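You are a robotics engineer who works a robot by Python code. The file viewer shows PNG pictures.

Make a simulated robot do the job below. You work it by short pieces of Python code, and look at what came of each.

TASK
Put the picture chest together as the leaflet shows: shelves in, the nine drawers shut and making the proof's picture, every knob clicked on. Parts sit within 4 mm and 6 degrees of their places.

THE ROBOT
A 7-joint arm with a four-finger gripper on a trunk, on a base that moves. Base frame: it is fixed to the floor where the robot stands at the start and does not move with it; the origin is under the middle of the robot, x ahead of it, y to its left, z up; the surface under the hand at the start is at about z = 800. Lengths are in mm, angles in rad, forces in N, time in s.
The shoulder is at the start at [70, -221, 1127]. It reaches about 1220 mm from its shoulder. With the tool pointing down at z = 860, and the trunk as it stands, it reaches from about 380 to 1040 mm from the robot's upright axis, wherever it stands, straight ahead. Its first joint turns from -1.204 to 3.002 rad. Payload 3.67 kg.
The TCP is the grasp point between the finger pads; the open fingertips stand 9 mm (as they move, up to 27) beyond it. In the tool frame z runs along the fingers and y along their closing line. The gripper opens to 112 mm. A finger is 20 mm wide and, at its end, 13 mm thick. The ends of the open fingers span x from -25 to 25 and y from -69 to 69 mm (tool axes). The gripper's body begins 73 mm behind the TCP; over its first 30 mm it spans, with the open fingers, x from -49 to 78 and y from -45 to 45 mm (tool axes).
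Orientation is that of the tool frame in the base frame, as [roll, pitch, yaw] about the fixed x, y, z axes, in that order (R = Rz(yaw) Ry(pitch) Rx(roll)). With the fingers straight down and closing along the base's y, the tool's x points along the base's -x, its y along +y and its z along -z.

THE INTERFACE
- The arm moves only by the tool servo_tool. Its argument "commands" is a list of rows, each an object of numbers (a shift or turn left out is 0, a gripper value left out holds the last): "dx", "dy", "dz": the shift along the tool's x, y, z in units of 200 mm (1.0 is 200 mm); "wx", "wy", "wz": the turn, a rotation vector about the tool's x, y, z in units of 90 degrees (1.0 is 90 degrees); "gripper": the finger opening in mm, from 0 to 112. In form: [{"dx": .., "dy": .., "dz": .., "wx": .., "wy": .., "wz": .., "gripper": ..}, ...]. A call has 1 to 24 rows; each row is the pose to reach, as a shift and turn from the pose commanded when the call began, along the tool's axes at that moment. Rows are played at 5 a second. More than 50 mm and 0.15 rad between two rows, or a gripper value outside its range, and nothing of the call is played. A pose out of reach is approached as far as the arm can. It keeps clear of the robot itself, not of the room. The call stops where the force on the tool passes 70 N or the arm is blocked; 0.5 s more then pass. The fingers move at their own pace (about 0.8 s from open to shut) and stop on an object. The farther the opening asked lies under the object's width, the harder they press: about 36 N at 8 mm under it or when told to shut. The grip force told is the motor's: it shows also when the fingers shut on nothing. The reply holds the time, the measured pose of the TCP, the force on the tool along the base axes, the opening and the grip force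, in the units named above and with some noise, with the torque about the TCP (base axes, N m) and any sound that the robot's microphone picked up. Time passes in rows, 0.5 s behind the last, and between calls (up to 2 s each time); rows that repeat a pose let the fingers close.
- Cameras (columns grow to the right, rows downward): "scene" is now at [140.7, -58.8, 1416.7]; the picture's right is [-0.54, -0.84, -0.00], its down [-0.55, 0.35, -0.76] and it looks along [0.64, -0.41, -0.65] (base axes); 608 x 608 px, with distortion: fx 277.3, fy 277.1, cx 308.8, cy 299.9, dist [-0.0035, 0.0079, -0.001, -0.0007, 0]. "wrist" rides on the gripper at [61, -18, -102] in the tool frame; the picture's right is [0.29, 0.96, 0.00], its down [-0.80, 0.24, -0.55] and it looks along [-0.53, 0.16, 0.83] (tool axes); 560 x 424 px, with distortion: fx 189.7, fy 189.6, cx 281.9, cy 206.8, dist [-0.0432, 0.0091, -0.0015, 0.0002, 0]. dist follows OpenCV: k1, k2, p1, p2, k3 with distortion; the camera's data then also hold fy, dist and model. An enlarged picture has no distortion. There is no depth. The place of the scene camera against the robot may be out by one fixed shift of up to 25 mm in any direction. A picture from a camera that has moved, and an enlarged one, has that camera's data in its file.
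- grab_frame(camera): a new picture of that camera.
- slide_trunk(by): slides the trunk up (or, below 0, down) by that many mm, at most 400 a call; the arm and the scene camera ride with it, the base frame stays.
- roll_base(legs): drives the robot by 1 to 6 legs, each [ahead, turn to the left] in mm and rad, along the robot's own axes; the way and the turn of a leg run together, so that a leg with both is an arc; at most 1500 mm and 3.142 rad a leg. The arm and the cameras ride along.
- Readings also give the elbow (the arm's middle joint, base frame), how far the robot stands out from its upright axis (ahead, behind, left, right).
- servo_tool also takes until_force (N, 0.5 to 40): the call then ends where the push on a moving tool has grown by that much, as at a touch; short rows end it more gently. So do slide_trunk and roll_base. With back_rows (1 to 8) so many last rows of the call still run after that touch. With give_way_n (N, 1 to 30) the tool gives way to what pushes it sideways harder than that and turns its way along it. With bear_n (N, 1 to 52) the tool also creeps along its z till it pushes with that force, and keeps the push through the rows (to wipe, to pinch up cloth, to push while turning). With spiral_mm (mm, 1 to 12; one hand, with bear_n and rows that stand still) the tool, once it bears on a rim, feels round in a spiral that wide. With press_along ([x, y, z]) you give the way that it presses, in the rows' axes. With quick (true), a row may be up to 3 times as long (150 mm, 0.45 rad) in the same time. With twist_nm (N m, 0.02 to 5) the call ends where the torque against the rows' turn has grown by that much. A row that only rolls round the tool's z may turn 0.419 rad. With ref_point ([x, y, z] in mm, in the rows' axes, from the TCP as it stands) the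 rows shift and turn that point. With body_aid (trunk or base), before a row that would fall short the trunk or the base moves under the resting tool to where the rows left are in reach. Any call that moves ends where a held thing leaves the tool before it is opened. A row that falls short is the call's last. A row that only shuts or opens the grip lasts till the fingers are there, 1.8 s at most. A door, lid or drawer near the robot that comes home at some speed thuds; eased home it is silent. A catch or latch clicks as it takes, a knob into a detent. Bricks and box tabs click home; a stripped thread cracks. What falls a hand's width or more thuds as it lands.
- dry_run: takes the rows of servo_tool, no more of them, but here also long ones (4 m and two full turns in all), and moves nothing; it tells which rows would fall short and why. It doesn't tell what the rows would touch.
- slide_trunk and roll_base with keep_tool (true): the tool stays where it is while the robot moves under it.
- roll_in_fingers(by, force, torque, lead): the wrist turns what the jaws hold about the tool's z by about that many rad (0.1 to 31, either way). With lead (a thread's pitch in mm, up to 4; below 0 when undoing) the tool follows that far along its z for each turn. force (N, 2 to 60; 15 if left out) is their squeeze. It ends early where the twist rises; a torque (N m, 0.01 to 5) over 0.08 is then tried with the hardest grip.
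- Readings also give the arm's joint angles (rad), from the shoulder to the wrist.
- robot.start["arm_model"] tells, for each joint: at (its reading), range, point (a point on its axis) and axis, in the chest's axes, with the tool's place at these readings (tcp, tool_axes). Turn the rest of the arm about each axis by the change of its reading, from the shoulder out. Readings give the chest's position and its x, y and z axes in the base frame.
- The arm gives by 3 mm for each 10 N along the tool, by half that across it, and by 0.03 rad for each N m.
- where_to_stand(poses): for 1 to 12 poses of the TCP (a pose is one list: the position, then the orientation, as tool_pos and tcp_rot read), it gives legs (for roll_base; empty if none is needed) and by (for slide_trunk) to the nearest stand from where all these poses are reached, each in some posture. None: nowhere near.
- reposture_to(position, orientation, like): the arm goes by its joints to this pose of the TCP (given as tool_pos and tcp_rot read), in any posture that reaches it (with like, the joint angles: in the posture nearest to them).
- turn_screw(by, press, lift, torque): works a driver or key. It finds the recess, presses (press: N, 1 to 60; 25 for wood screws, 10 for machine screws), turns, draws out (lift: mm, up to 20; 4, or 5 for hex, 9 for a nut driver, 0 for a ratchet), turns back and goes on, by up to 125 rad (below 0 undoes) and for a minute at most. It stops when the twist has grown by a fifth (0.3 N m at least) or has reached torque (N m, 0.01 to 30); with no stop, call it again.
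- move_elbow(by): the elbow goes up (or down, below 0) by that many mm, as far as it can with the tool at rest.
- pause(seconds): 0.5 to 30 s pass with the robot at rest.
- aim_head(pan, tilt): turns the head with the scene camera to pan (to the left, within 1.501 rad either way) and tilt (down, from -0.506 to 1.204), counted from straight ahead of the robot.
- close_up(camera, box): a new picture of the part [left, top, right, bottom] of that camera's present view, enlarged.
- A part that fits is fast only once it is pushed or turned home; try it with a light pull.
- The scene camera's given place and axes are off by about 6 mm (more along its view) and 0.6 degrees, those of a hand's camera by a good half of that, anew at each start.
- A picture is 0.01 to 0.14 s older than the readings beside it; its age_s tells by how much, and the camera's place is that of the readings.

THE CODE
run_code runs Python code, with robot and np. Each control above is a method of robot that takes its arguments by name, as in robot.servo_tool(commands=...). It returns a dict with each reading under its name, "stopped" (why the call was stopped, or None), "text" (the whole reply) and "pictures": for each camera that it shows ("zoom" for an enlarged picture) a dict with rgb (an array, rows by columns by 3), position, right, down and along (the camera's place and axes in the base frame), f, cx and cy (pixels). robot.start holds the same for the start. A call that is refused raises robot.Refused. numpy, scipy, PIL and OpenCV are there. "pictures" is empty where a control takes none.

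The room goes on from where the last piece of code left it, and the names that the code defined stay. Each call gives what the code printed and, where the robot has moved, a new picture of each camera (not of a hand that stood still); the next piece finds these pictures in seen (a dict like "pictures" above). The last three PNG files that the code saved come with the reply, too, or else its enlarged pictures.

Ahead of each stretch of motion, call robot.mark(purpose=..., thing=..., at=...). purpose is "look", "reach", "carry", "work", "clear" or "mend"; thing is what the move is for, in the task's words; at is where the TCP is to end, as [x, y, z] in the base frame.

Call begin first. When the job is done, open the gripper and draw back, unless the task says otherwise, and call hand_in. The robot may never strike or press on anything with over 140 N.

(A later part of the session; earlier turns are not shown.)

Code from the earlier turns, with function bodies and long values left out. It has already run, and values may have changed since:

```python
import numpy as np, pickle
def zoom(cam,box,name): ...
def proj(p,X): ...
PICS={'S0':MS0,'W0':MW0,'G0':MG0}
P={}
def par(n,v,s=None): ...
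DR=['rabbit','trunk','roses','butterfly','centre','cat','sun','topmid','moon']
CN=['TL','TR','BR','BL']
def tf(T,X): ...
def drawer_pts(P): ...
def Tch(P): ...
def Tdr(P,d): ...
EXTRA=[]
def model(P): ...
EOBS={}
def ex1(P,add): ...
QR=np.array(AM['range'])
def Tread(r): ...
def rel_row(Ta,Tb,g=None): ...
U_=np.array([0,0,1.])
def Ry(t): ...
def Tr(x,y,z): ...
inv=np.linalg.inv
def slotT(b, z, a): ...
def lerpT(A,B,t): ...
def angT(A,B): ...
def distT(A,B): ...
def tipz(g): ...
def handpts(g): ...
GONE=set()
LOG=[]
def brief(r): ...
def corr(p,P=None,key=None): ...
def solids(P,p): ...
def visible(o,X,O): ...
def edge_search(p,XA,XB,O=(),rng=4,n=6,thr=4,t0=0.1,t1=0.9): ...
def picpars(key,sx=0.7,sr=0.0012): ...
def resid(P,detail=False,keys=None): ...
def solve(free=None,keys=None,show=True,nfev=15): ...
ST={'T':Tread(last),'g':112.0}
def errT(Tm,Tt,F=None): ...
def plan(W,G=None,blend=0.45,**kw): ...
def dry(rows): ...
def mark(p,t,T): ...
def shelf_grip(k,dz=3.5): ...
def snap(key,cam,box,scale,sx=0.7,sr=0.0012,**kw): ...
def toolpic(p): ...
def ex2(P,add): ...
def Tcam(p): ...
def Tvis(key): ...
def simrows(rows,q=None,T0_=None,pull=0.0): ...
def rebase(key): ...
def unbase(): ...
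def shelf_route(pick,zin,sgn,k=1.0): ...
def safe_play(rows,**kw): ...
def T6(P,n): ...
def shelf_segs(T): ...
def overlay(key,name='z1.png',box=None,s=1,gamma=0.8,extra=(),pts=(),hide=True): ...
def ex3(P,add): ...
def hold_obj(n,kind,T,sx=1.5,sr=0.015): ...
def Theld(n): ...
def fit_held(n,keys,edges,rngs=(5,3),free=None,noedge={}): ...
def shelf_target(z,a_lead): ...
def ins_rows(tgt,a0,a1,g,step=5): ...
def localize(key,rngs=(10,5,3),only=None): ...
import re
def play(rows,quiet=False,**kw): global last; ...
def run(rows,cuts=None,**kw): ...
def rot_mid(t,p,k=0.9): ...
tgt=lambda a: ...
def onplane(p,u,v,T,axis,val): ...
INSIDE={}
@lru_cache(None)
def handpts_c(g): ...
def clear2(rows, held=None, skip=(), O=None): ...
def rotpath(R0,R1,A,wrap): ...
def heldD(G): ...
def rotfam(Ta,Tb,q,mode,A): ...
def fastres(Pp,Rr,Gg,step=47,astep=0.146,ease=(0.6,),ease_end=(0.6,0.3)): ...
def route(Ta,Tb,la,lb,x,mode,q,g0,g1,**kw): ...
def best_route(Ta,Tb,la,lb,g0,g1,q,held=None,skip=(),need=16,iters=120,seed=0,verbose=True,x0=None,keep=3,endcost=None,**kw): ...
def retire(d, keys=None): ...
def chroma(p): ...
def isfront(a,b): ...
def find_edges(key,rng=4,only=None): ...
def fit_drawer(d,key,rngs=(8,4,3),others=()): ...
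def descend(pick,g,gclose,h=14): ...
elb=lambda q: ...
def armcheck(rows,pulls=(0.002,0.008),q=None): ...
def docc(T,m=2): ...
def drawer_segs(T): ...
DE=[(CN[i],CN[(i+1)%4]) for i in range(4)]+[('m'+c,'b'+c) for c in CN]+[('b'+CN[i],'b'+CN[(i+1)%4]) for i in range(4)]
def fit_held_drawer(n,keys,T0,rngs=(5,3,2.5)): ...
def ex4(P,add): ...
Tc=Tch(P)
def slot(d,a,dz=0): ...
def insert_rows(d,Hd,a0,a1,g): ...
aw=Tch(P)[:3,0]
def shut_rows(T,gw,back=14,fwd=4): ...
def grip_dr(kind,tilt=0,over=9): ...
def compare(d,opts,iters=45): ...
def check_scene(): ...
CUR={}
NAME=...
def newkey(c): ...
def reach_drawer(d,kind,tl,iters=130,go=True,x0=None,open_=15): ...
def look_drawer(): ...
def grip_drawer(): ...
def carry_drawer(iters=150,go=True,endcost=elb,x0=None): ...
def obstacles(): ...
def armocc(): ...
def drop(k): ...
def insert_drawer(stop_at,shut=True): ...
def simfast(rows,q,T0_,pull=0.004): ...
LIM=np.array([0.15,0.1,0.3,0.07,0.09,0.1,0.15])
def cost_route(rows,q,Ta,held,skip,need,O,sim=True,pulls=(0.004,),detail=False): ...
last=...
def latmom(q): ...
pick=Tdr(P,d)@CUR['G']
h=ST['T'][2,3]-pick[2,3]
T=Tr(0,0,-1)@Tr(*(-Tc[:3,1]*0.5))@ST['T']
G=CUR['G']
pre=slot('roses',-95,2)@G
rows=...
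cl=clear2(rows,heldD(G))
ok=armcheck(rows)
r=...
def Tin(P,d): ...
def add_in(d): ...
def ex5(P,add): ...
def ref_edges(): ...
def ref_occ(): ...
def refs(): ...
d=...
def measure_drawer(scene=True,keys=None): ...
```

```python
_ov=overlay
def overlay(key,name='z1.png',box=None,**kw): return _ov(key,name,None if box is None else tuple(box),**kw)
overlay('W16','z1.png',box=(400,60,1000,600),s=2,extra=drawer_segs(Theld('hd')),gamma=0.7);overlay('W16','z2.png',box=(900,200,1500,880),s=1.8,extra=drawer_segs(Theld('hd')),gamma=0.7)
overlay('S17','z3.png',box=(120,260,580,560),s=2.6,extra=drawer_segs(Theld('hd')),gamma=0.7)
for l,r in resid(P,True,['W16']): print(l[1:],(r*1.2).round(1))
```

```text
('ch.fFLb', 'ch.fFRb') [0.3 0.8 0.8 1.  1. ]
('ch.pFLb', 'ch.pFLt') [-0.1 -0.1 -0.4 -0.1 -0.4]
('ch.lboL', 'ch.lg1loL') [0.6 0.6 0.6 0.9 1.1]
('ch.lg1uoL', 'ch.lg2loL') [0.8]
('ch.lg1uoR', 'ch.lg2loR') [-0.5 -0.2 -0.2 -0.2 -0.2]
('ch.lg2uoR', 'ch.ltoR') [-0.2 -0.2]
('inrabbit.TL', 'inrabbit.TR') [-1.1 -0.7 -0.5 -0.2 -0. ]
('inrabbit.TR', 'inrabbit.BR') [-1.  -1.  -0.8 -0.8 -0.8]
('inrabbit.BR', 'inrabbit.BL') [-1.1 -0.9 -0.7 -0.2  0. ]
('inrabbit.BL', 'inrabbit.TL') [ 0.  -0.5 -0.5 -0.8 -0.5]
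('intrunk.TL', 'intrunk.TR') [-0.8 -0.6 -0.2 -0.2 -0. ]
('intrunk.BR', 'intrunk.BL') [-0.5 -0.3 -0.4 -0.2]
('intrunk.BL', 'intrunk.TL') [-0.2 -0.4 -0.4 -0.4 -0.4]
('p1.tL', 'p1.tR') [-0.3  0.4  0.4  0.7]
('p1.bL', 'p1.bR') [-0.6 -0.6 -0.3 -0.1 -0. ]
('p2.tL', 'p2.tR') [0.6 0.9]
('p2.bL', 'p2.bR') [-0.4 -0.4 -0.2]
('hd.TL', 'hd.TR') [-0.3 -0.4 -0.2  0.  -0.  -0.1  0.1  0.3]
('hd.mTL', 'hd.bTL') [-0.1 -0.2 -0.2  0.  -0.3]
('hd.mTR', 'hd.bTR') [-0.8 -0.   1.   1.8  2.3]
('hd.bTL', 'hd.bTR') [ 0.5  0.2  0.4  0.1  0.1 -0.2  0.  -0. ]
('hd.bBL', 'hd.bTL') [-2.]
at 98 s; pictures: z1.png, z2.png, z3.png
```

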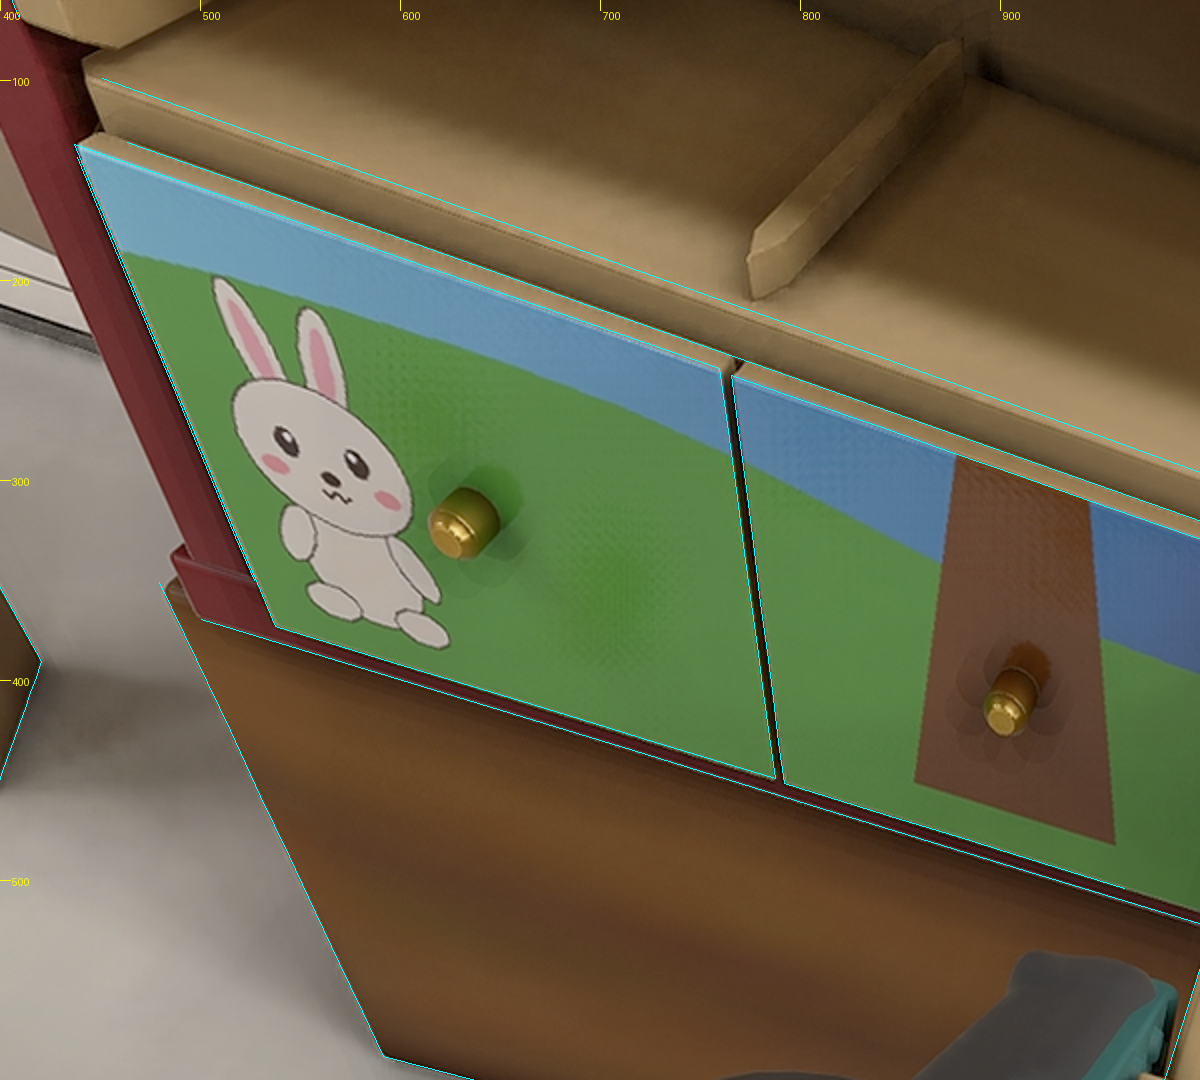

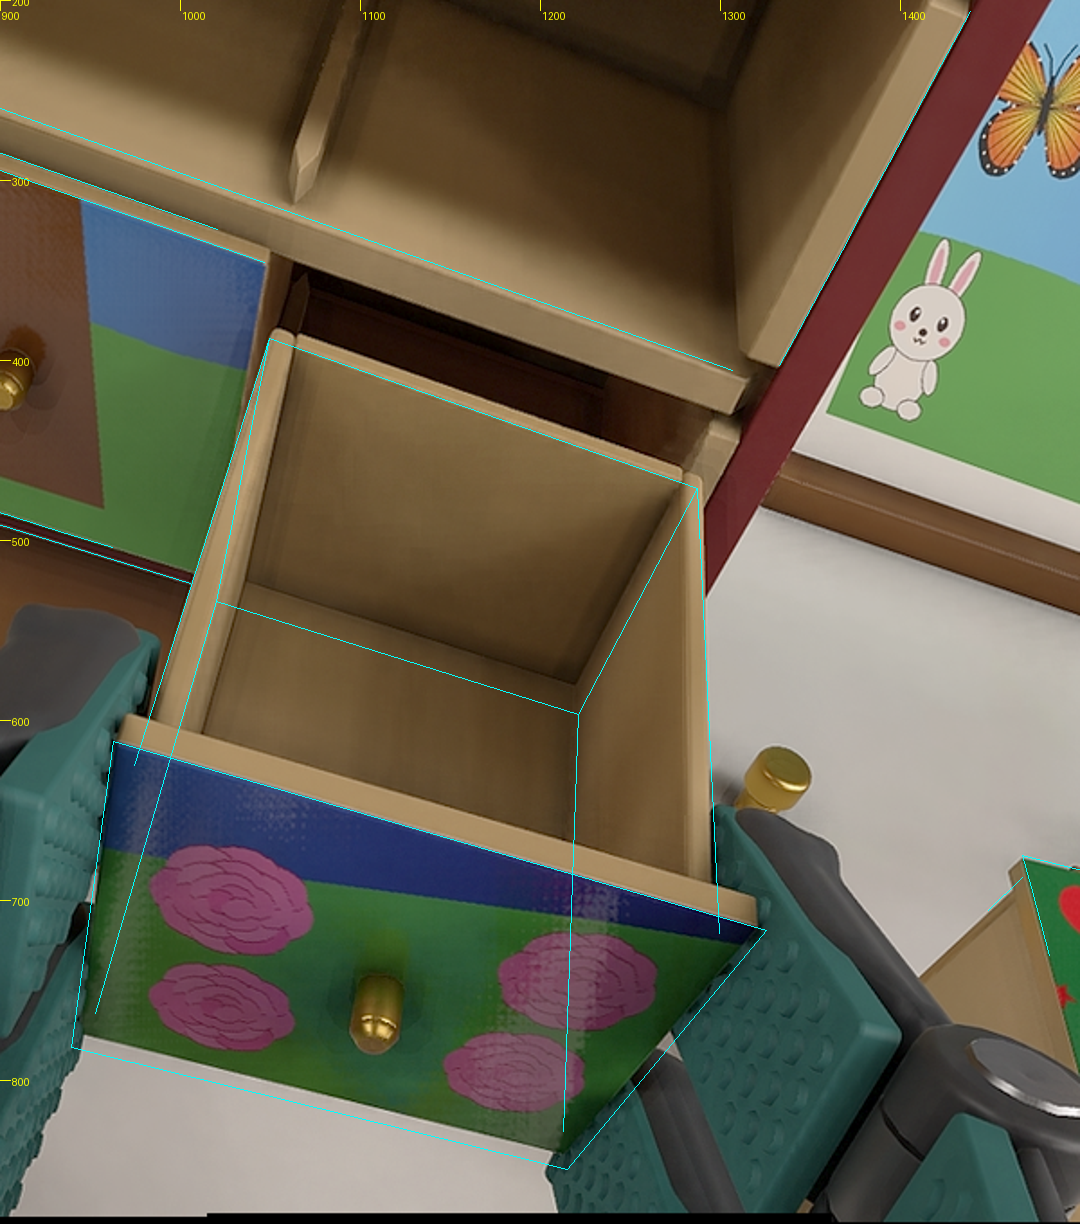

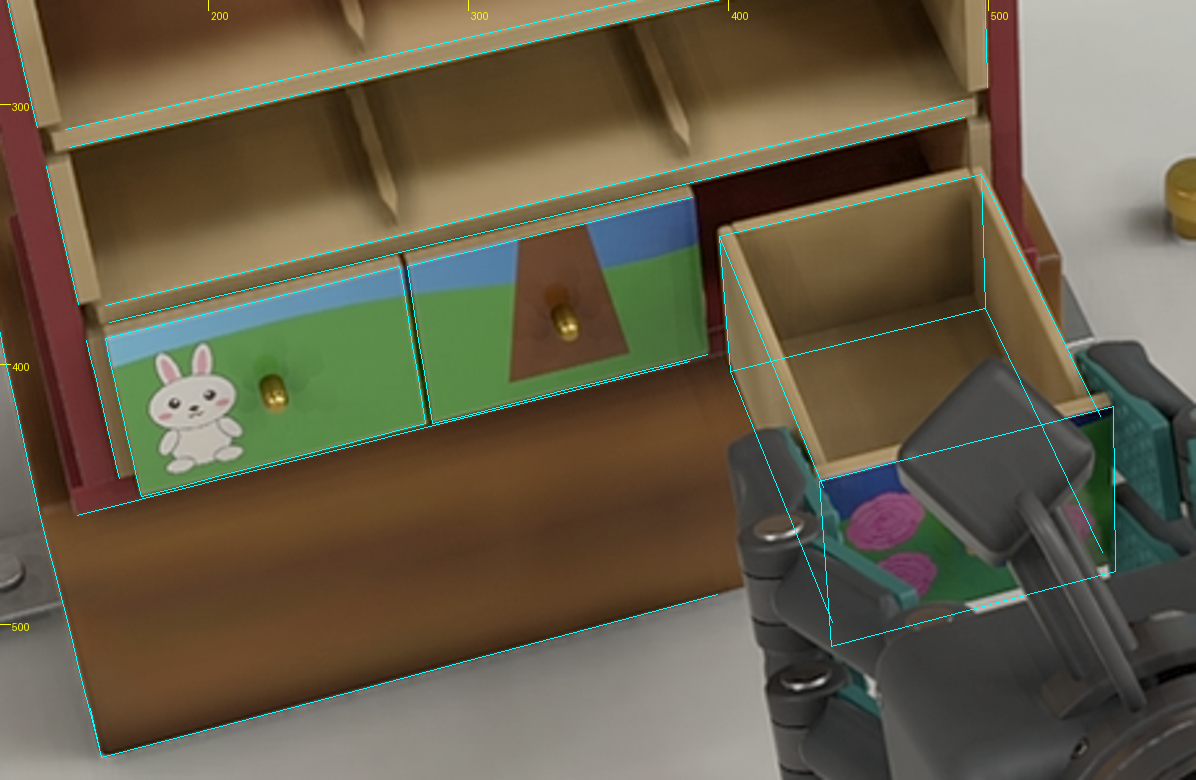

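```python
def tight_hand(p):
    T=p['T'];g=p['g'];t=tipz(g);H=[((-30,-45,-140),(30,45,-72)),((-48,-48,-270),(48,48,-140))]
    for s in (1,-1):
        for lo,hi in (((-25,g/2+0.8,t-38),(25,g/2+13,t)),((-26,g/2+2,t-56),(26,g/2+24,t-35)),((-25,min(g/2+2,22),-72),(25,max(g/2+16,44),t-50))):
            H.append(((lo[0],min(s*lo[1],s*hi[1]),lo[2]),(hi[0],max(s*lo[1],s*hi[1]),hi[2])))
    if p['cam']=='scene': H.append(((30,-42,-135),(97,6,-83)))
    return [(T,np.array(lo,float),np.array(hi,float)) for lo,hi in H]
def fit_held_drawer(n,keys,T0,rngs=((7,0),(3,0),(2.5,2.5),(2,2))):
    hold_obj(n,'drawer',T0,1.5,0.012)
    for e in [e for e in EOBS if e[1].startswith(n+'.')]: del EOBS[e]
    for rf,rb in rngs:
        M=model(P);T=Theld(n);e=0.5
        own=[(T,np.array((-P['fw']+e,-P['fh']+e,-P['ft'])),np.array((P['fw']-e,P['fh']-e,-e))),(T,np.array((-P['bw']+e,P['bv0']+e,-P['D']+e)),np.array((P['bw']-e,P['bv1']-e,-P['ft'])))]
        for key in keys:
            p=corr(PICS[key],P,key);O=own+tight_hand(p)+([(T_,np.array(l,float),np.array(h,float)) for T_,l,h in armocc()] if key[0]=='S' else [])
            for a,b in DE:
                a,b=f'{n}.{a}',f'{n}.{b}';fr=isfront(a,b);rng=(rf if fr else rb)*(1 if key[0]=='W' else 0.7)
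                if not rng: continue
                uv=edge_search({**p,'rgb':chroma(PICS[key])} if fr else p,M[a],M[b],O,rng,n=8);EOBS.pop((key,a,b),None)
                if len(uv): EOBS[key,a,b]=uv
        sd=solve([x for x in P if x.startswith(tuple(k+'_' for k in list(keys)+[n]))],keys=keys,show=False)
    e=np.concatenate([r for l,r in resid(P,True,keys) if l[1].startswith(n+'.')]);print(n,'n',len(e),'med',np.median(np.abs(e)).round(2),'p90',np.percentile(np.abs(e),90).round(2),'shift',np.array([P[f'{n}_x{i}'] for i in range(3)]),np.array([P[f'{n}_r{i}']*1000 for i in range(3)]).round(1))
measure_drawer(keys=['W16','S17'])
```

```text
W16 n 72 med 0.45 p90 0.74 [np.float64(-0.65), np.float64(1.09), np.float64(-0.09)] [np.float64(-0.77), np.float64(-0.53), np.float64(0.9)]
S17 n 150 med 0.21 p90 0.65 [np.float64(0.13), np.float64(0.17), np.float64(0.09)] [np.float64(-0.0), np.float64(0.07), np.float64(0.36)]
hd n 78 med 0.27 p90 0.48 shift [ 0.02  1.2  -0.83] [ 0.8 -1.9 -4.4]
a0 -95.0 drawer err (array([-0.  ,  1.08,  1.26]), array([ 6.78,  2.26, -2.24])) rear [ -0.9    1.09 -78.  ] vis-cmd (array([-0.74,  1.03,  0.09]), array([2.4 , 3.09, 0.07]))
placed {'rabbit': array([-9.1, 60.4,  0.1]), 'trunk': array([-9.4,  0.6,  0.1])}
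at 98 s; pictures: z1.png, z2.png
```

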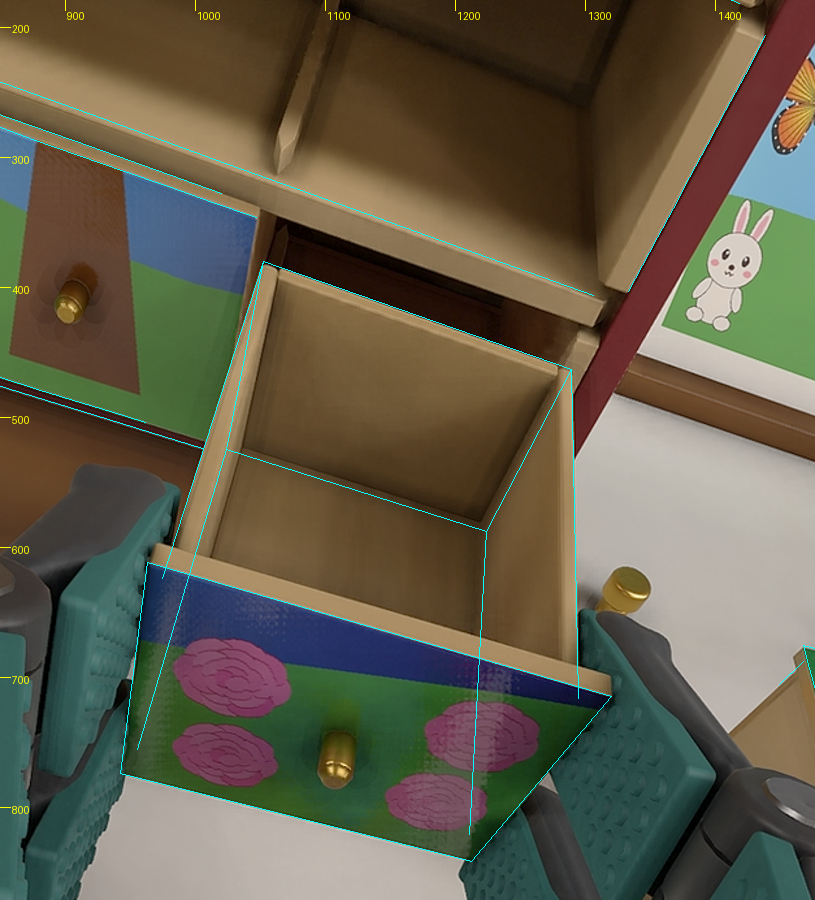

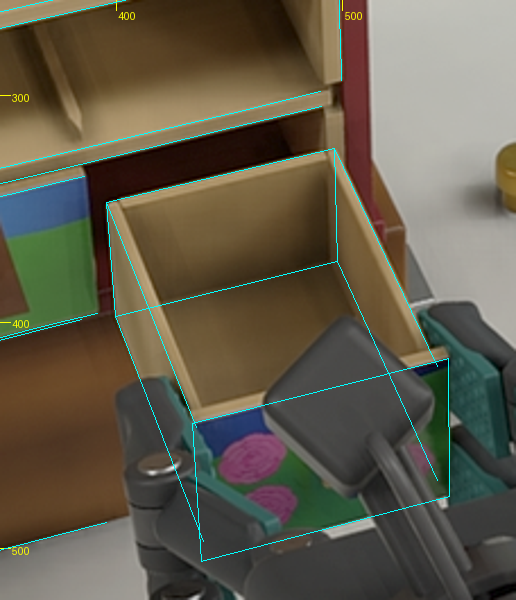

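```python
def insert_drawer(stop_at,shut=True):
    d,gw=CUR['d'],CUR['gw'];Tv=Tvis(CUR['key']);Hd=inv(Tv)@Theld('hd');Tc=Tch(P);a0=tf(inv(Tc),Theld('hd')[:3,3])[0]
    lead=-tf(inv(Hd),handpts(gw))[:,2].min();a1=stop_at-lead-3.5;rows=insert_rows(d,Hd,a0,a1,gw-10)
    T=rows[-1][0];l2=-tf(inv(Hd),handpts(20))[:,2].min();back=l2+4;f=lambda s:Tr(*(aw*s))@T;home=-9.3-a1-l2;end=home+5
    n1=int(np.ceil(back/5));n2=int(np.ceil((end+back)/4.5))
    rows2=[(T,gw+9)]+[(f(-s),gw+9) for s in np.linspace(0,back,n1+1)[1:]]+[(f(-back),20)]+[(f(s),20) for s in np.linspace(-back,end,n2+1)[1:]]
    loose=min(clear2(rows+rows2,O={k:v for k,v in obstacles().items() if k.startswith(tuple(DR)+('k','table'))}));own=min(clear2(rows+rows2[:n1+1]))
    print('lead',lead.round(1),'a1',a1.round(1),len(rows),len(rows2),'clear',own,'to loose parts',loose);assert loose[0]>8 and own[0]>1.5
    rebase(CUR['key']);mark('work',NAME[d],T);r=safe_play(rows,until_force=8)
    if r['stopped'] or not shut: return False
    mark('work',NAME[d],f(home));r=safe_play(rows2,until_force=5)
    a=tf(inv(Tc),tf(Tread(r),handpts(20)))[:,0].max();print('tips at a',a.round(1));unbase()
    for e in [e for e in EOBS if e[1].startswith('hd.')]: del EOBS[e]
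    if abs(a+9.3)<2.5 and r['stopped']: INSIDE[d]=1;add_in(d);return True
print(insert_drawer(-9.3))
p=zoom('scene',[235,290,315,370],'z1.png')
```

```text
lead 22.6 a1 -35.4 12 16 clear (2.7, 'in_trunk') to loose parts (12.8, 'cat.peg')
 t=99.1 tcp [-92.65 -61.16 114.04] err [-46.35  -1.02   1.83] mrad [-5.2 -1.5 -3.5] F [-0.5 -0.8 -0.5] M [ 0.01  0.04 -0.05] grip 58.7 31.9 q [ 2.05  0.78  0.26  2.33 -0.06  1.36  2.47] trunk -702.0 ["stopped in row 4: the force on the tool changed by as much as was asked; the commanded pose now lies on the row's line, as far along as the tool got"]
False
at 99 s; pictures: scene, wrist, z1.png
```

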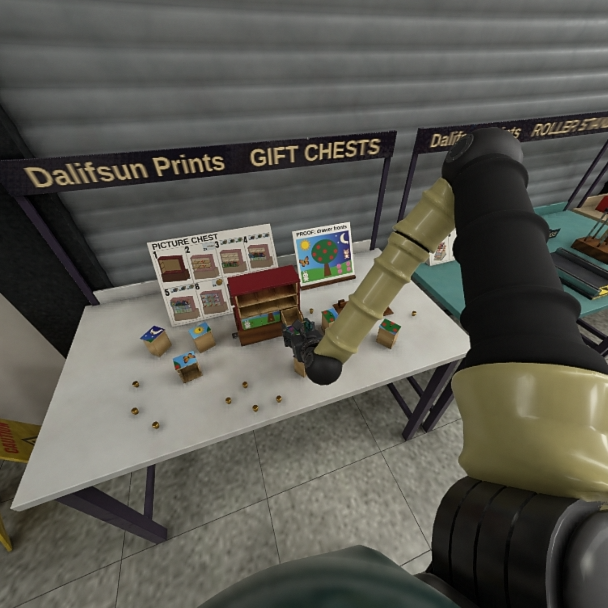

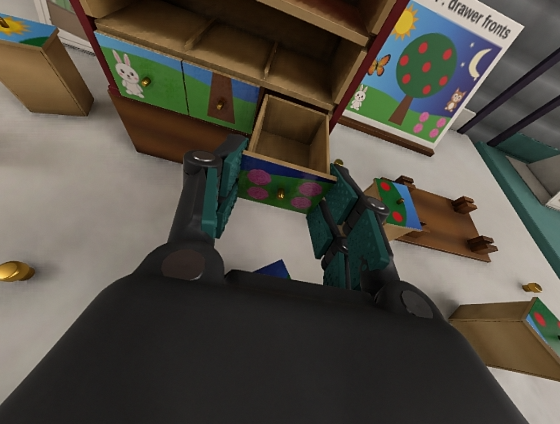

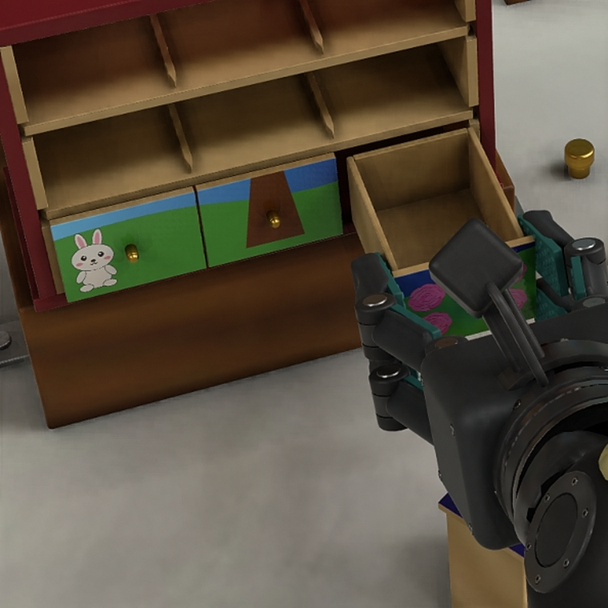

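```python
unbase();measure_drawer()
```

```text
cam in tool [  60.96  -18.13 -103.35] [-53.22  15.77  83.18] [28.83 95.76  0.29] fk [  61.07  -19.84 -103.64]
W18 n 70 med 0.36 p90 0.73 [np.float64(-0.54), np.float64(-0.27), np.float64(-1.19)] [np.float64(-0.54), np.float64(-0.78), np.float64(-0.62)]
S19 n 150 med 0.19 p90 0.82 [np.float64(0.11), np.float64(-0.06), np.float64(0.03)] [np.float64(0.17), np.float64(-0.04), np.float64(-0.01)]
hd n 77 med 0.22 p90 0.4 shift [-0.03  1.21 -0.77] [ 1.5 -2.2 -3.5]
a0 -83.4 drawer err (array([-0.  , -1.61, -0.85]), array([-5.02, -1.68, -1.57])) rear [  1.74  -0.72 -78.  ] vis-cmd (array([-2.42, -0.57, -0.34]), array([-1.71,  2.08, -1.42]))
placed {'rabbit': array([-9. , 60.3,  0. ]), 'trunk': array([-9.5,  0.5,  0.2])}
at 99 s; pictures: z1.png, z2.png
```

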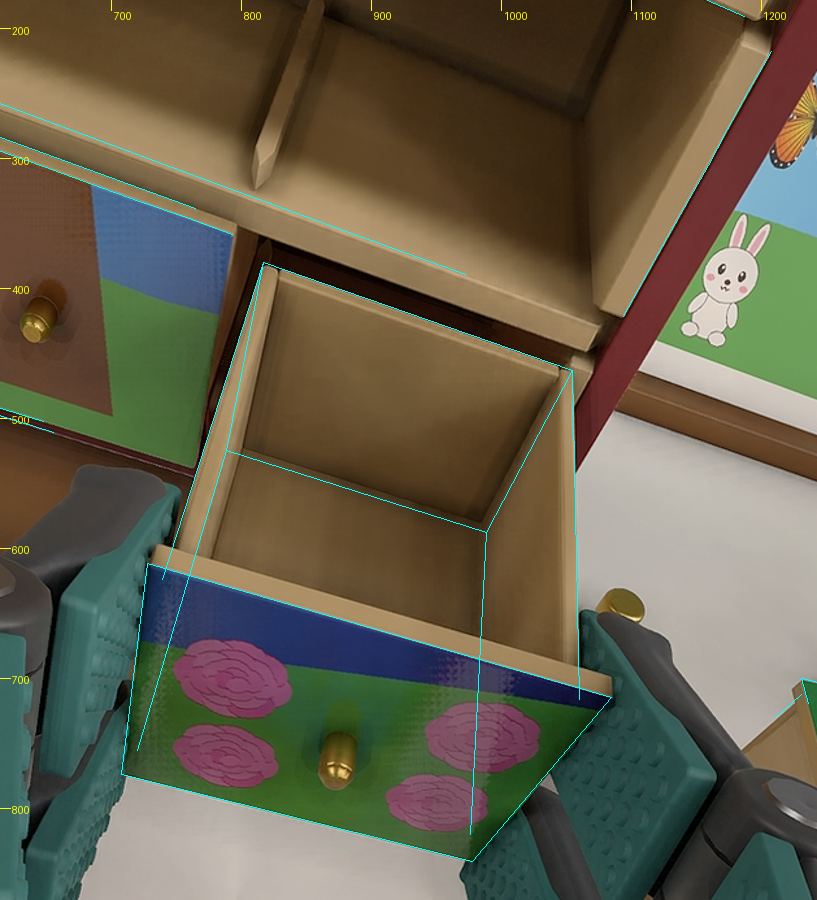

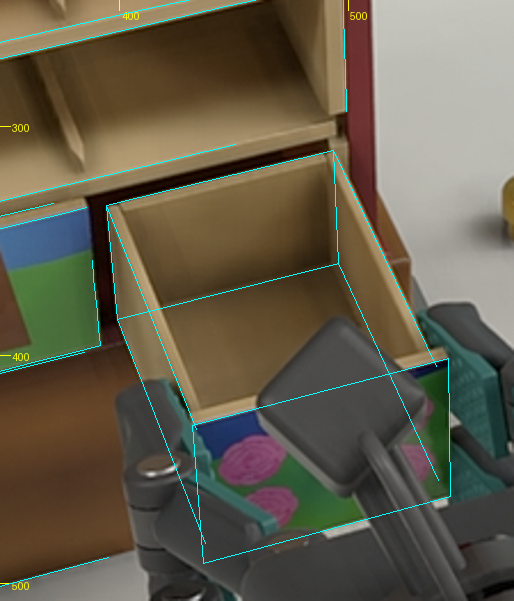

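```python
BIAS=np.array([-0.8,0.25,0.2])
def rebase(key,k=1.0):
    Tv=Tvis(key);ST['Tc']=ST['T'];ST['T']=lerpT(Tr(*(Tch(P)[:3,:3]@BIAS))@ST['T'],Tv,k);ST['off']=ST['T']@inv(ST['Tc'])
def insert_rows(d,Hd,a0,a1,g):
    n=int(np.ceil((a1-a0)/5));A=np.linspace(a0,a1,n+1)[1:];s=[-1,0,1][DR.index(d)%3]
    if a0>-88: A=np.r_[a0-1.5,A]
    return [(Tr(*(Tch(P)[:3,1]*s*np.interp(a,[-80,-70],[0.65,0.1])))@slot(d,a,np.interp(a,[-75,-60,a1],[2.0,1.6,0.4]))@inv(Hd),g) for a in A]
def insert_drawer(stop_at,shut=True,k=0.45):
    d,gw=CUR['d'],CUR['gw'];Tv=Tvis(CUR['key']);Hd=inv(Tv)@Theld('hd');Tc=Tch(P);a0=tf(inv(Tc),Theld('hd')[:3,3])[0]
    lead=-tf(inv(Hd),handpts(gw))[:,2].min();a1=stop_at-lead-3.5;rows=insert_rows(d,Hd,a0,a1,gw-10)
    T=rows[-1][0];l2=-tf(inv(Hd),handpts(20))[:,2].min();back=l2+4;f=lambda s:Tr(*(aw*s))@T;home=-9.3-a1-l2;end=home+5
    n1=int(np.ceil(back/5));n2=int(np.ceil((end+back)/4.5))
    rows2=[(T,gw+9)]+[(f(-s),gw+9) for s in np.linspace(0,back,n1+1)[1:]]+[(f(-back),20)]+[(f(s),20) for s in np.linspace(-back,end,n2+1)[1:]]
    loose=min(clear2(rows+rows2,O={k:v for k,v in obstacles().items() if k.startswith(tuple(DR)+('k','table'))}));own=min(clear2(rows+rows2[:n1+1]))
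    print('lead',lead.round(1),'a1',a1.round(1),len(rows),len(rows2),'clear',own,'to loose parts',loose);assert loose[0]>8 and own[0]>1.5
    rebase(CUR['key'],k);mark('work',NAME[d],T);r=safe_play(rows,until_force=8)
    if r['stopped'] or not shut: unbase();return False
    mark('work',NAME[d],f(home));r=safe_play(rows2,until_force=5)
    a=tf(inv(Tc),tf(Tread(r),handpts(20)))[:,0].max();print('tips at a',a.round(1));unbase()
    for e in [e for e in EOBS if e[1].startswith('hd.')]: del EOBS[e]
    if abs(a+9.3)<2.5 and (r['stopped'] or r['force']@aw<-3): INSIDE[d]=1;add_in(d);return True
print(insert_drawer(-9.3))
p=zoom('scene',[235,290,315,370],'z1.png')
```

```text
lead 22.6 a1 -35.4 11 16 clear (2.7, 'in_trunk') to loose parts (12.9, 'cat.peg')
 t=101.7 tcp [-47.46 -60.64 113.64] err [-1.15 -0.56  1.34] mrad [-5.2 -1.1 -0.7] F [ 0.3 -0.1  0. ] M [ 0.01 -0.02  0.  ] grip 58.7 31.3 q [ 2.05  0.76  0.28  2.24 -0.03  1.27  2.46] trunk -702.0 
 t=106.6 tcp [-44.24 -60.5  113.44] err [-5.06 -0.43  1.14] mrad [-4.4 -1.1 -2.9] F [-0.3 -0.7  0. ] M [-0.01  0.04  0.  ] grip 20.1 0.0 q [ 2.05  0.77  0.29  2.24 -0.03  1.27  2.46] trunk -702.0 ["stopped in row 16: the force on the tool changed by as much as was asked; the commanded pose now lies on the row's line, as far along as the tool got"]
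tips at a -9.4
True
at 107 s; pictures: scene, wrist, z1.png
```

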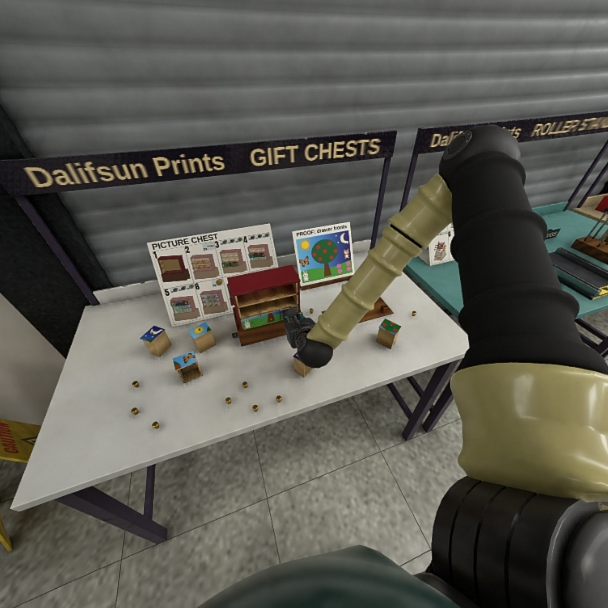

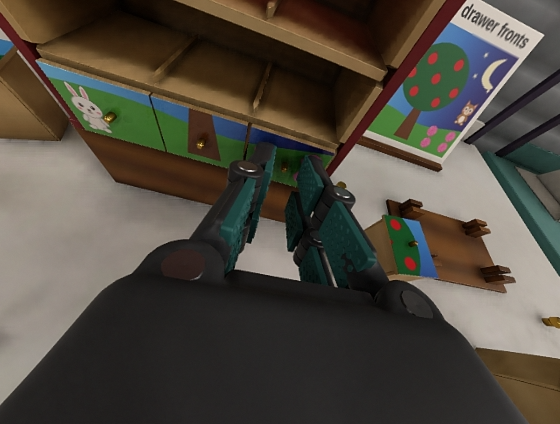

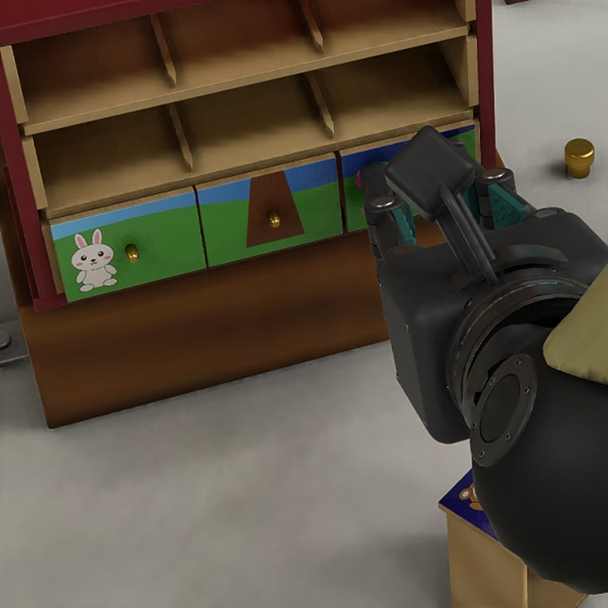

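```python
def cost_route(rows,q,Ta,held,skip,need,O,sim=True,pulls=(0.004,),detail=False):
    cl=clear2(rows,held,skip,O);d=np.array([c[0] for c in cl]);n=len(rows);Ts_=[Ta]+[T for T,g in rows]
    ds=np.array([distT(a,b) for a,b in zip(Ts_,Ts_[1:])]);da=np.array([angT(a,b) for a,b in zip(Ts_,Ts_[1:])]);s=np.cumsum(ds+150*da)
    nd=np.minimum(need,np.minimum(d[0]+0.3*(s-s[0]),max(d[-1],0)+0.15*np.maximum(0,s[-1]-s-30)))
    c=n*0.5+ds.sum()/45+da.sum()*2+np.maximum(nd-d,0).sum()*1.0;info={}
    if sim:
        for pull in pulls:
            Q,e=simfast(rows,q,Ta,pull);dq=np.abs(np.diff(np.vstack([q,Q]),axis=0));mg=np.minimum(Q-QR[:,0],QR[:,1]-Q);lm=min(latmom(x) for x in Q[::-3])
            c+=(np.maximum(LIM-mg,0).sum()*30+np.maximum(dq-0.2,0).sum()*25+dq.sum()*0.35+max(0,e-3)+max(0,-630-lm)*0.15)/len(pulls)
        info=dict(q=Q[-1],marg=mg.min(0),dq=dq.max().round(2),travel=(dq.sum().round(1).item(),round(lm)))
    return (c,dict(n=n,path=round(ds.sum()),rot=round(da.sum(),2),cl=min(cl[2:-3] or cl),**info)) if detail else c
elb=lambda q:5*max(0,0.55-q[1])
def compare(d,opts,iters=36):
    q=np.array(last['joint angles']);res={}
    for kind,tl in opts:
        G=grip_dr(kind,np.radians(tl),9 if tl==0 else 7);gw=58.6 if kind in('up','down') else 45.6;pick=Tdr(P,d)@G;hov=Tr(0,0,34)@pick
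        print(d,kind,tl,'pick clear',clear2([(pick,gw+12)],skip=(d,d+'.peg')),'insert clear',min(clear2([(slot(d,a,1)@G,gw) for a in (-90,-70,-50)],O={k:v for k,v in obstacles().items() if k.startswith(tuple(x for x in DR if x!=d)+('k','table'))})))
        r1,c1,i1=best_route(ST['T'],hov,-aw*20,U_*4,ST['g'],gw+15,q,iters=iters,keep=2,need=22,x0=[-70,0,70,-30,0,50,0,0,50,25])
        r2,c2,i2=best_route(pick,slot(d,-95,2)@G,U_*22,-aw*8,gw-9,gw-9,i1['q'],heldD(G),skip=(d,d+'.peg'),need=22,iters=iters,keep=2,endcost=elb,x0=[-20,0,80,-60,0,60,0,0,60,40])
        res[kind,tl]=c1+c2;print('   total',round(c1+c2,1))
    return res
res=compare('cat',[('up',0),('up',15),('down',0),('left',0),('right',0)])
```

```text
cat up 0 pick clear [(60, '')] insert clear (60, '')
   cost 26.9 j A 0.00 n 27 path 174 rot 3.64 cl (22.9, 'cat.peg') q [ 2.33 -0.11 -0.32  2.16 -2.18  0.37  1.7 ] marg [0.54 0.29 2.21 0.12 0.68 0.7  0.55] dq 0.14 trav (6.5, -476)
   cost 25.5 j A -0.03 n 27 path 105 rot 3.59 cl (19.6, 'in_roses') q [ 1.78  0.95  0.47  2.34 -0.51  1.74  2.3 ] marg [0.63 0.3  2.1  0.16 0.69 0.26 0.6 ] dq 0.15 trav (7.0, -495)
   total 52.4
cat up 15 pick clear [(60, '')] insert clear (60, '')
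   cost 26.5 j A 0.07 n 27 path 161 rot 3.6 cl (22.2, 'cat.peg') q [ 2.3  -0.15 -0.41  2.26 -1.31  0.54  0.84] marg [0.56 0.25 2.16 0.11 1.48 0.7  0.55] dq 0.1 trav (6.3, -457)
   cost 25.4 j A -0.04 n 27 path 109 rot 3.56 cl (24.3, 'in_roses') q [ 1.96  0.97  0.41  2.4  -0.23  1.51  2.28] marg [0.6  0.27 2.15 0.09 1.32 0.49 0.72] dq 0.16 trav (6.8, -484)
   total 51.9
cat down 0 pick clear [(60, '')] insert clear (60, '')
   cost 13.2 c A 0.15 n 11 path 147 rot 1.27 cl (27.5, 'cat') q [ 2.37  0.02 -0.23  2.16  0.56 -0.27  2.05] marg [0.47 0.43 2.28 0.09 2.29 0.71 0.55] dq 0.2 trav (5.1, -440)
   cost 26.0 j A -0.20 n 27 path 118 rot 3.63 cl (19.8, 'chest') q [ 1.71  1.02  0.57  2.34  2.59 -1.7   2.23] marg [0.58 0.43 2.   0.16 0.27 0.3  0.46] dq 0.13 trav (7.6, -524)
   total 39.2
cat left 0 pick clear [(60, '')] insert clear (60, '')
   cost 14.4 c A -0.30 n 13 path 164 rot 1.51 cl (25.1, 'cat') q [2.15 1.04 0.63 2.16 1.58 1.06 2.19] marg [0.74 1.19 1.94 0.11 1.28 0.68 0.55] dq 0.19 trav (3.5, -479)
   cost 24.5 j A -0.04 n 21 path 128 rot 2.75 cl (25.1, 'table') q [ 1.92 -0.1  -0.22  2.34  0.25  1.91  1.9 ] marg [0.82 0.3  1.94 0.11 1.3  0.08 0.81] dq 0.12 trav (5.1, -439)
   total 38.9
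cat right 0 pick clear [(60, '')] insert clear (60, '')
   cost 19.4 c A 0.30 n 19 path 155 rot 2.34 cl (22.4, 'cat') q [ 2.41  0.27 -0.08  2.16 -0.58 -0.27  1.53] marg [0.45 0.67 2.29 0.11 2.28 0.71 0.56] dq 0.11 trav (5.1, -439)
   cost 28.5 j A 0.13 n 23 path 110 rot 3.03 cl (19.0, 'in_roses') q [ 1.87 -0.29 -0.33  2.34 -2.76 -1.85  2.11] marg [0.55 0.08 2.23 0.16 0.1  0.15 0.89] dq 0.17 trav (7.0, -332)
   total 47.9
at 107 s; pictures: none, as the robot has not moved
```

```python
def reach_drawer(d,kind,tl,iters=130,go=True,x0=None,open_=15):
    G=grip_dr(kind,np.radians(tl),9 if tl==0 else 7);gw=58.6 if kind in('up','down') else 45.6;pick=Tdr(P,d)@G
    lead=-tf(G,handpts(gw))[:,2].min();hov=Tr(0,0,lead+24)@pick;CUR.update(d=d,G=G,gw=gw,lead=lead,go=gw+open_)
    rows,c,info=best_route(ST['T'],hov,-aw*20,U_*4,ST['g'],gw+open_,last['joint angles'],iters=iters,keep=3,need=25,x0=[-70,0,70,-30,0,50,0,0,50,25] if x0 is None else x0,endcost=CUR.get('endcost'))
    cl=clear2(rows);print([c[0] for c in cl],min(cl[2:-2]));ok=armcheck(rows);CUR['rows']=rows
    if go and ok and min(cl[2:-2])[0]>16:
        mark('reach',NAME[d],hov);r=run(rows,cuts=[] if len(rows)<=24 else [len(rows)-24] if len(rows)<30 else None);print('lean',r['chest axes'][2]);return True
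def grip_drawer():
    d,G,gw,go=CUR['d'],CUR['G'],CUR['gw'],CUR['go'];rebase(CUR['key'],0.5);pick=Tdr(P,d)@G;h=ST['T'][2,3]-pick[2,3]
    hs=[h-10,h*0.42,5,0] if h>38 else [h*0.68,9,2,0]
    rows=[(Tr(0,0,z)@pick,g) for z,g in zip(hs,(go-1,go-2,go-3,go-5))];cl=min(clear2(rows,skip=(d,d+'.peg')));print('descent clear',cl);assert cl[0]>5
    mark('reach',NAME[d],pick);r=run(rows+[(pick,gw-10)]);unbase();GONE.add(d)
    return abs(r['grip_width']-gw)<2.5 and r['grip_force']>20 and np.linalg.norm(r['force'])<6
def carry_drawer(iters=150,go=True,endcost=elb,x0=None):
    d,G,gw=CUR['d'],CUR['G'],CUR['gw'];pre=slot(d,-96,2)@G
    rows,c,info=best_route(ST['T'],pre,U_*22,-aw*8,gw-10,gw-10,last['joint angles'],heldD(G),need=25,iters=iters,keep=3,endcost=endcost,x0=[-20,0,80,-60,0,60,0,0,60,40] if x0 is None else x0)
    cl=clear2(rows,heldD(G));print([c[0] for c in cl],min(cl[1:-3]));ok=armcheck(rows);CUR['rows']=rows
    if go and ok and min(cl[1:-3])[0]>13 and min(cl)[0]>4 and info['path']<distT(ST['T'],pre)*1.35+110:
        mark('carry',NAME[d],pre);run(rows,cuts=[] if len(rows)<=24 else [len(rows)-24] if len(rows)<30 else None);return True
check_scene()
if reach_drawer('cat','down',0) and look_drawer() and grip_drawer() and carry_drawer(): measure_drawer()
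```

```text
scene check {'butterfly': 'ok', 'centre': 'ok', 'cat': '?(0.34,4,-4)', 'sun': 'ok', 'topmid': '?(0.45,-4,0)', 'moon': 'ok', 'k0': 'ok', 'k1': 'ok', 'k2': 'ok', 'k3': 'ok', 'k4': 'ok', 'k5': 'ok', 'k6': 'ok', 'k7': '?(0.72,0,-1)', 'k8': 'ok'}
   cost 12.8 c A 0.17 n 11 path 134 rot 1.28 cl (28.8, 'cat') q [ 2.37  0.03 -0.22  2.15  0.53 -0.26  2.09] marg [0.5  0.44 2.28 0.1  2.33 0.71 0.55] dq 0.2 trav (4.9, -443)
[14.7, 27.8, 28.8, 32.4, 32.8, 33.7, 32.9, 32.4, 32.7, 32.4, 27.6] (28.8, 'cat')
  sim 0.002 err 0.6 margin [0.5  0.45 2.29 0.1  2.37 0.71 0.55] end [ 2.37  0.04 -0.22  2.15  0.48 -0.25  2.12] arm clear (102, 'cat')
  sim 0.008 err 0.7 margin [0.5  0.42 2.28 0.1  2.26 0.71 0.56] end [ 2.37  0.01 -0.23  2.15  0.6  -0.27  2.02] arm clear (102, 'cat')
 t=109.3 tcp [-156.21  -63.86  127.84] err [-0.72  0.12  0.86] mrad [-3.3  0.2  3.7] F [-0.1 -0.4  0.3] M [-0.01  0.02 -0.01] grip 73.4 0.1 q [ 2.38  0.04 -0.21  2.16  0.46 -0.25  2.15] trunk -702.0 
lean [0.0, -0.0007, 1.0]
cam in tool [  61.27  -19.83 -102.67] [-53.03  15.78  83.31] [28.7  95.79  0.13] fk [  62.61  -18.99 -101.03]
W20 n 31 med 0.26 p90 0.67 drawer in tool [ 1.5   1.32 49.68] vis-cmd (array([-1.95,  0.35,  0.49]), array([-1.56,  0.61,  2.33]))
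moved 0.01
descent clear (60, '')
 t=110.8 tcp [-153.86  -65.18   94.04] err [ 1.63 -1.21  0.06] mrad [-3.   1.6 -5.8] F [-1.2 -0.8 -0.1] M [ 0.02 -0.03  0.02] grip 58.6 33.6 q [ 2.32  0.07 -0.2   2.14  0.47 -0.21  2.14] trunk -702.0 
   cost 26.2 j A -0.26 n 28 path 98 rot 3.63 cl (26.0, 'in_roses') q [ 1.67  1.05  0.63  2.34  2.57 -1.68  2.19] marg [0.6  0.46 1.94 0.16 0.29 0.32 0.48] dq 0.14 trav (7.8, -539)
[25.7, 29.6, 29.2, 29.1, 29.7, 31.2, 27.1, 28.3, 36.3, 44.0, 51.1, 57.2, 52.2, 51.9, 52.5, 53.0, 55.7, 58.6, 53.6, 48.6, 43.0, 38.2, 33.9, 29.8, 26.0, 21.6, 18.4, 10.6] (26.0, 'in_roses')
  sim 0.002 err 0.5 margin [0.6  0.46 1.95 0.16 0.29 0.32 0.46] end [ 1.67  1.05  0.62  2.34  2.57 -1.68  2.2 ] arm clear (89, 'table')
  sim 0.008 err 0.4 margin [0.6  0.46 1.92 0.16 0.3  0.33 0.51] end [ 1.65  1.06  0.64  2.34  2.57 -1.67  2.18] arm clear (89, 'table')
 t=112.1 tcp [-161.1   -66.87  128.54] err [-1.85 -0.05 -0.6 ] mrad [ 4.  -1.8  1.2] F [-0.1  0.5 -1.1] M [ 0.04 -0.03 -0.01] grip 58.6 33.6 q [ 2.35  0.15 -0.26  2.06  0.55 -0.57  2.3 ] trunk -702.0 
DRY: would fall short: row 24 (row 24: the arm would meet the robot's body; short by 3.0 mm and 2.129 rad; another posture of the arm reaches the last pose; with body_aid the robot looks for a place from which the rows are in reach)
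Traceback (most recent call last):
  File "code75", line 22, in <module>
    if reach_drawer('cat','down',0) and look_drawer() and grip_drawer() and carry_drawer(): measure_drawer()
                                                                            ~~~~~~~~~~~~^^
  File "code75", line 20, in carry_drawer
    mark('carry',NAME[d],pre);run(rows,cuts=[] if len(rows)<=24 else [len(rows)-24] if len(rows)<30 else None);return True
                              ~~~^^^^^^^^^^^^^^^^^^^^^^^^^^^^^^^^^^^^^^^^^^^^^^^^^^^^^^^^^^^^^^^^^^^^^^^^^^^^^
  File "code35", line 25, in run
    r=safe_play(rows[a:b],**kw)
  File "code29", line 4, in safe_play
    if t!='every row is in reach': print('DRY:',t);raise RuntimeError(t)
                                                   ^^^^^^^^^^^^^^^^^^^^^
RuntimeError: would fall short: row 24 (row 24: the arm would meet the robot's body; short by 3.0 mm and 2.129 rad; another posture of the arm reaches the last pose; with body_aid the robot looks for a place from which the rows are in reach)
at 112 s; pictures: scene, wrist, z1.png
```

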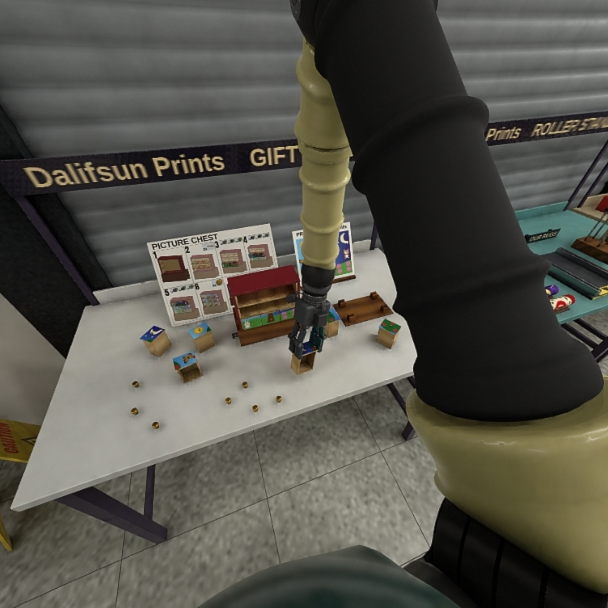

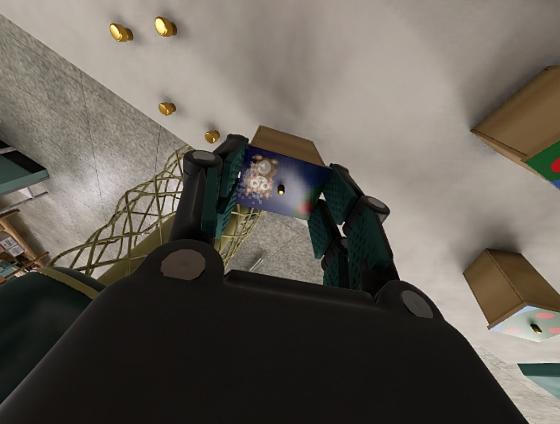

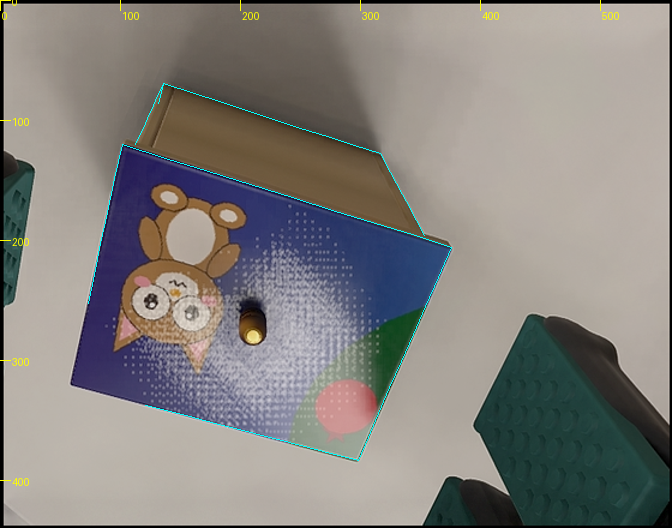

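```python
def rel_rows(T0_,rows,grip=True):
    out=[];prev=np.zeros(3)
    for T,g in rows:
        r=rel_row(T0_,T,min(112,max(0,g)) if grip else None);w=np.array([r['wx'],r['wy'],r['wz']]);n=np.linalg.norm(w)
        if n>1e-6:
            w2=w*(n-4)/n
            if np.linalg.norm(w2-prev)<np.linalg.norm(w-prev): w=w2
        r.update(wx=float(w[0]),wy=float(w[1]),wz=float(w[2]));prev=w;out.append(r)
    return out
def dry(rows):
    ix=np.unique(np.linspace(0,len(rows)-1,min(24,len(rows))).round().astype(int))
    return robot.dry_run(commands=rel_rows(ST['T'],[rows[i] for i in ix],False))['text']
def play(rows,quiet=False,**kw):
    global last
    assert len(rows)<=24
    r=robot.servo_tool(commands=rel_rows(ST['T'],rows),**kw);last=r;LOG.append({k:v for k,v in r.items() if k!='pictures'})
    ST['g']=rows[-1][1];Tm=Tread(r);free=not(r['stopped'] or 'bear_n' in kw or 'give_way_n' in kw or 'short' in r['text'])
    std=('clock','tool_pos','tcp_rot','force:','moment','grip_width','grip_force','joint angles','elbow','trunk travel','robot x','stands out','chest position','chest axes','head pan','joints allow')
    ex=[l for l in r['text'].split('\n') if not l.startswith(std)]
    Tc=Tch(P);e=errT(Tm,rows[-1][0],Tc)
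    print(f" t={r['clock']} tcp",tf(inv(Tc),Tm[:3,3]),'err',e[0],'mrad',e[1].round(1),'F',(Tc[:3,:3].T@r['force']).round(1),'M',(Tc[:3,:3].T@r['moment']),'grip',r['grip_width'],r['grip_force'],'q',np.array(r['joint angles']),'trunk',r['trunk travel left (down, up)'][0],ex or '')
    m=re.search(r'stopped in row (\d+): the force on the tool changed',r['stopped'] or '')
    if free: ST['T']=rows[-1][0]
    elif m and 'back_rows' not in kw and 'bear_n' not in kw:
        i=int(m.group(1))-1;A=rows[i-1][0] if i else ST['T'];B=rows[i][0];d=B[:3,3]-A[:3,3]
        t=(Tm[:3,3]-A[:3,3])@d/max(d@d,1e-9);T=lerpT(A,B,float(np.clip(t,0,1)));T[:3,3]=A[:3,3]+t*d;ST['T']=T;ST['g']=rows[i][1]
    else: ST['T']=Tm;ST.pop('off',None)
    return r
rows=CUR['rows'][4:];print([round(np.degrees(angT(ST['T'],T))) for T,g in rows]);t=dry(rows);print(t)
if t=='every row is in reach' and armcheck(rows):
    mark('carry',NAME['cat'],rows[-1][0]);run(rows);measure_drawer()
```

```text
[8, 16, 24, 32, 40, 48, 56, 64, 72, 80, 88, 96, 104, 112, 120, 128, 136, 144, 152, 160, 168, 175, 180, 179]
every row is in reach
  sim 0.002 err 0.5 margin [0.63 0.59 1.94 0.16 0.29 0.32 0.45] end [ 1.67  1.05  0.63  2.34  2.57 -1.68  2.19] arm clear (89, 'table')
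  sim 0.008 err 0.5 margin [0.63 0.58 1.91 0.16 0.3  0.33 0.49] end [ 1.65  1.07  0.65  2.34  2.56 -1.67  2.17] arm clear (89, 'table')
 t=117.4 tcp [-113.81  -61.    160.04] err [-1.62 -0.71  2.25] mrad [ 1.3  4.6 -0.7] F [-0.1 -0.3  0.1] M [-0.02  0.02  0.03] grip 58.6 34.2 q [ 1.66  1.06  0.64  2.34  2.57 -1.67  2.18] trunk -702.0 
cam in tool [  62.65  -19.07 -103.06] [-53.15  15.88  83.2 ] [28.78 95.77  0.1 ] fk [  61.03  -19.44 -102.2 ]
W21 n 104 med 0.43 p90 1.26 [np.float64(1.12), np.float64(1.09), np.float64(-1.17)] [np.float64(-1.11), np.float64(-0.31), np.float64(-0.69)]
S22 n 151 med 0.2 p90 0.64 [np.float64(0.22), np.float64(0.06), np.float64(0.02)] [np.float64(0.06), np.float64(0.12), np.float64(0.24)]
hd n 104 med 0.25 p90 0.58 shift [ 0.01 -0.88  0.02] [-1.7 -0.1  2.8]
a0 -97.9 drawer err (array([-0.  , -0.26, -0.8 ]), array([-1.67,  5.22, -1.93])) rear [  0.41  -1.21 -78.  ] vis-cmd (array([-1.98, -0.19, -0.18]), array([ 1.17,  3.08, -2.09]))
placed {'rabbit': array([-9.1, 60.3,  0.1]), 'trunk': array([-9.5,  0.4,  0.2]), 'roses': array([ -9.6, -60.4,   0.1])}
at 117 s; pictures: scene, wrist, z1.png, z2.png
```

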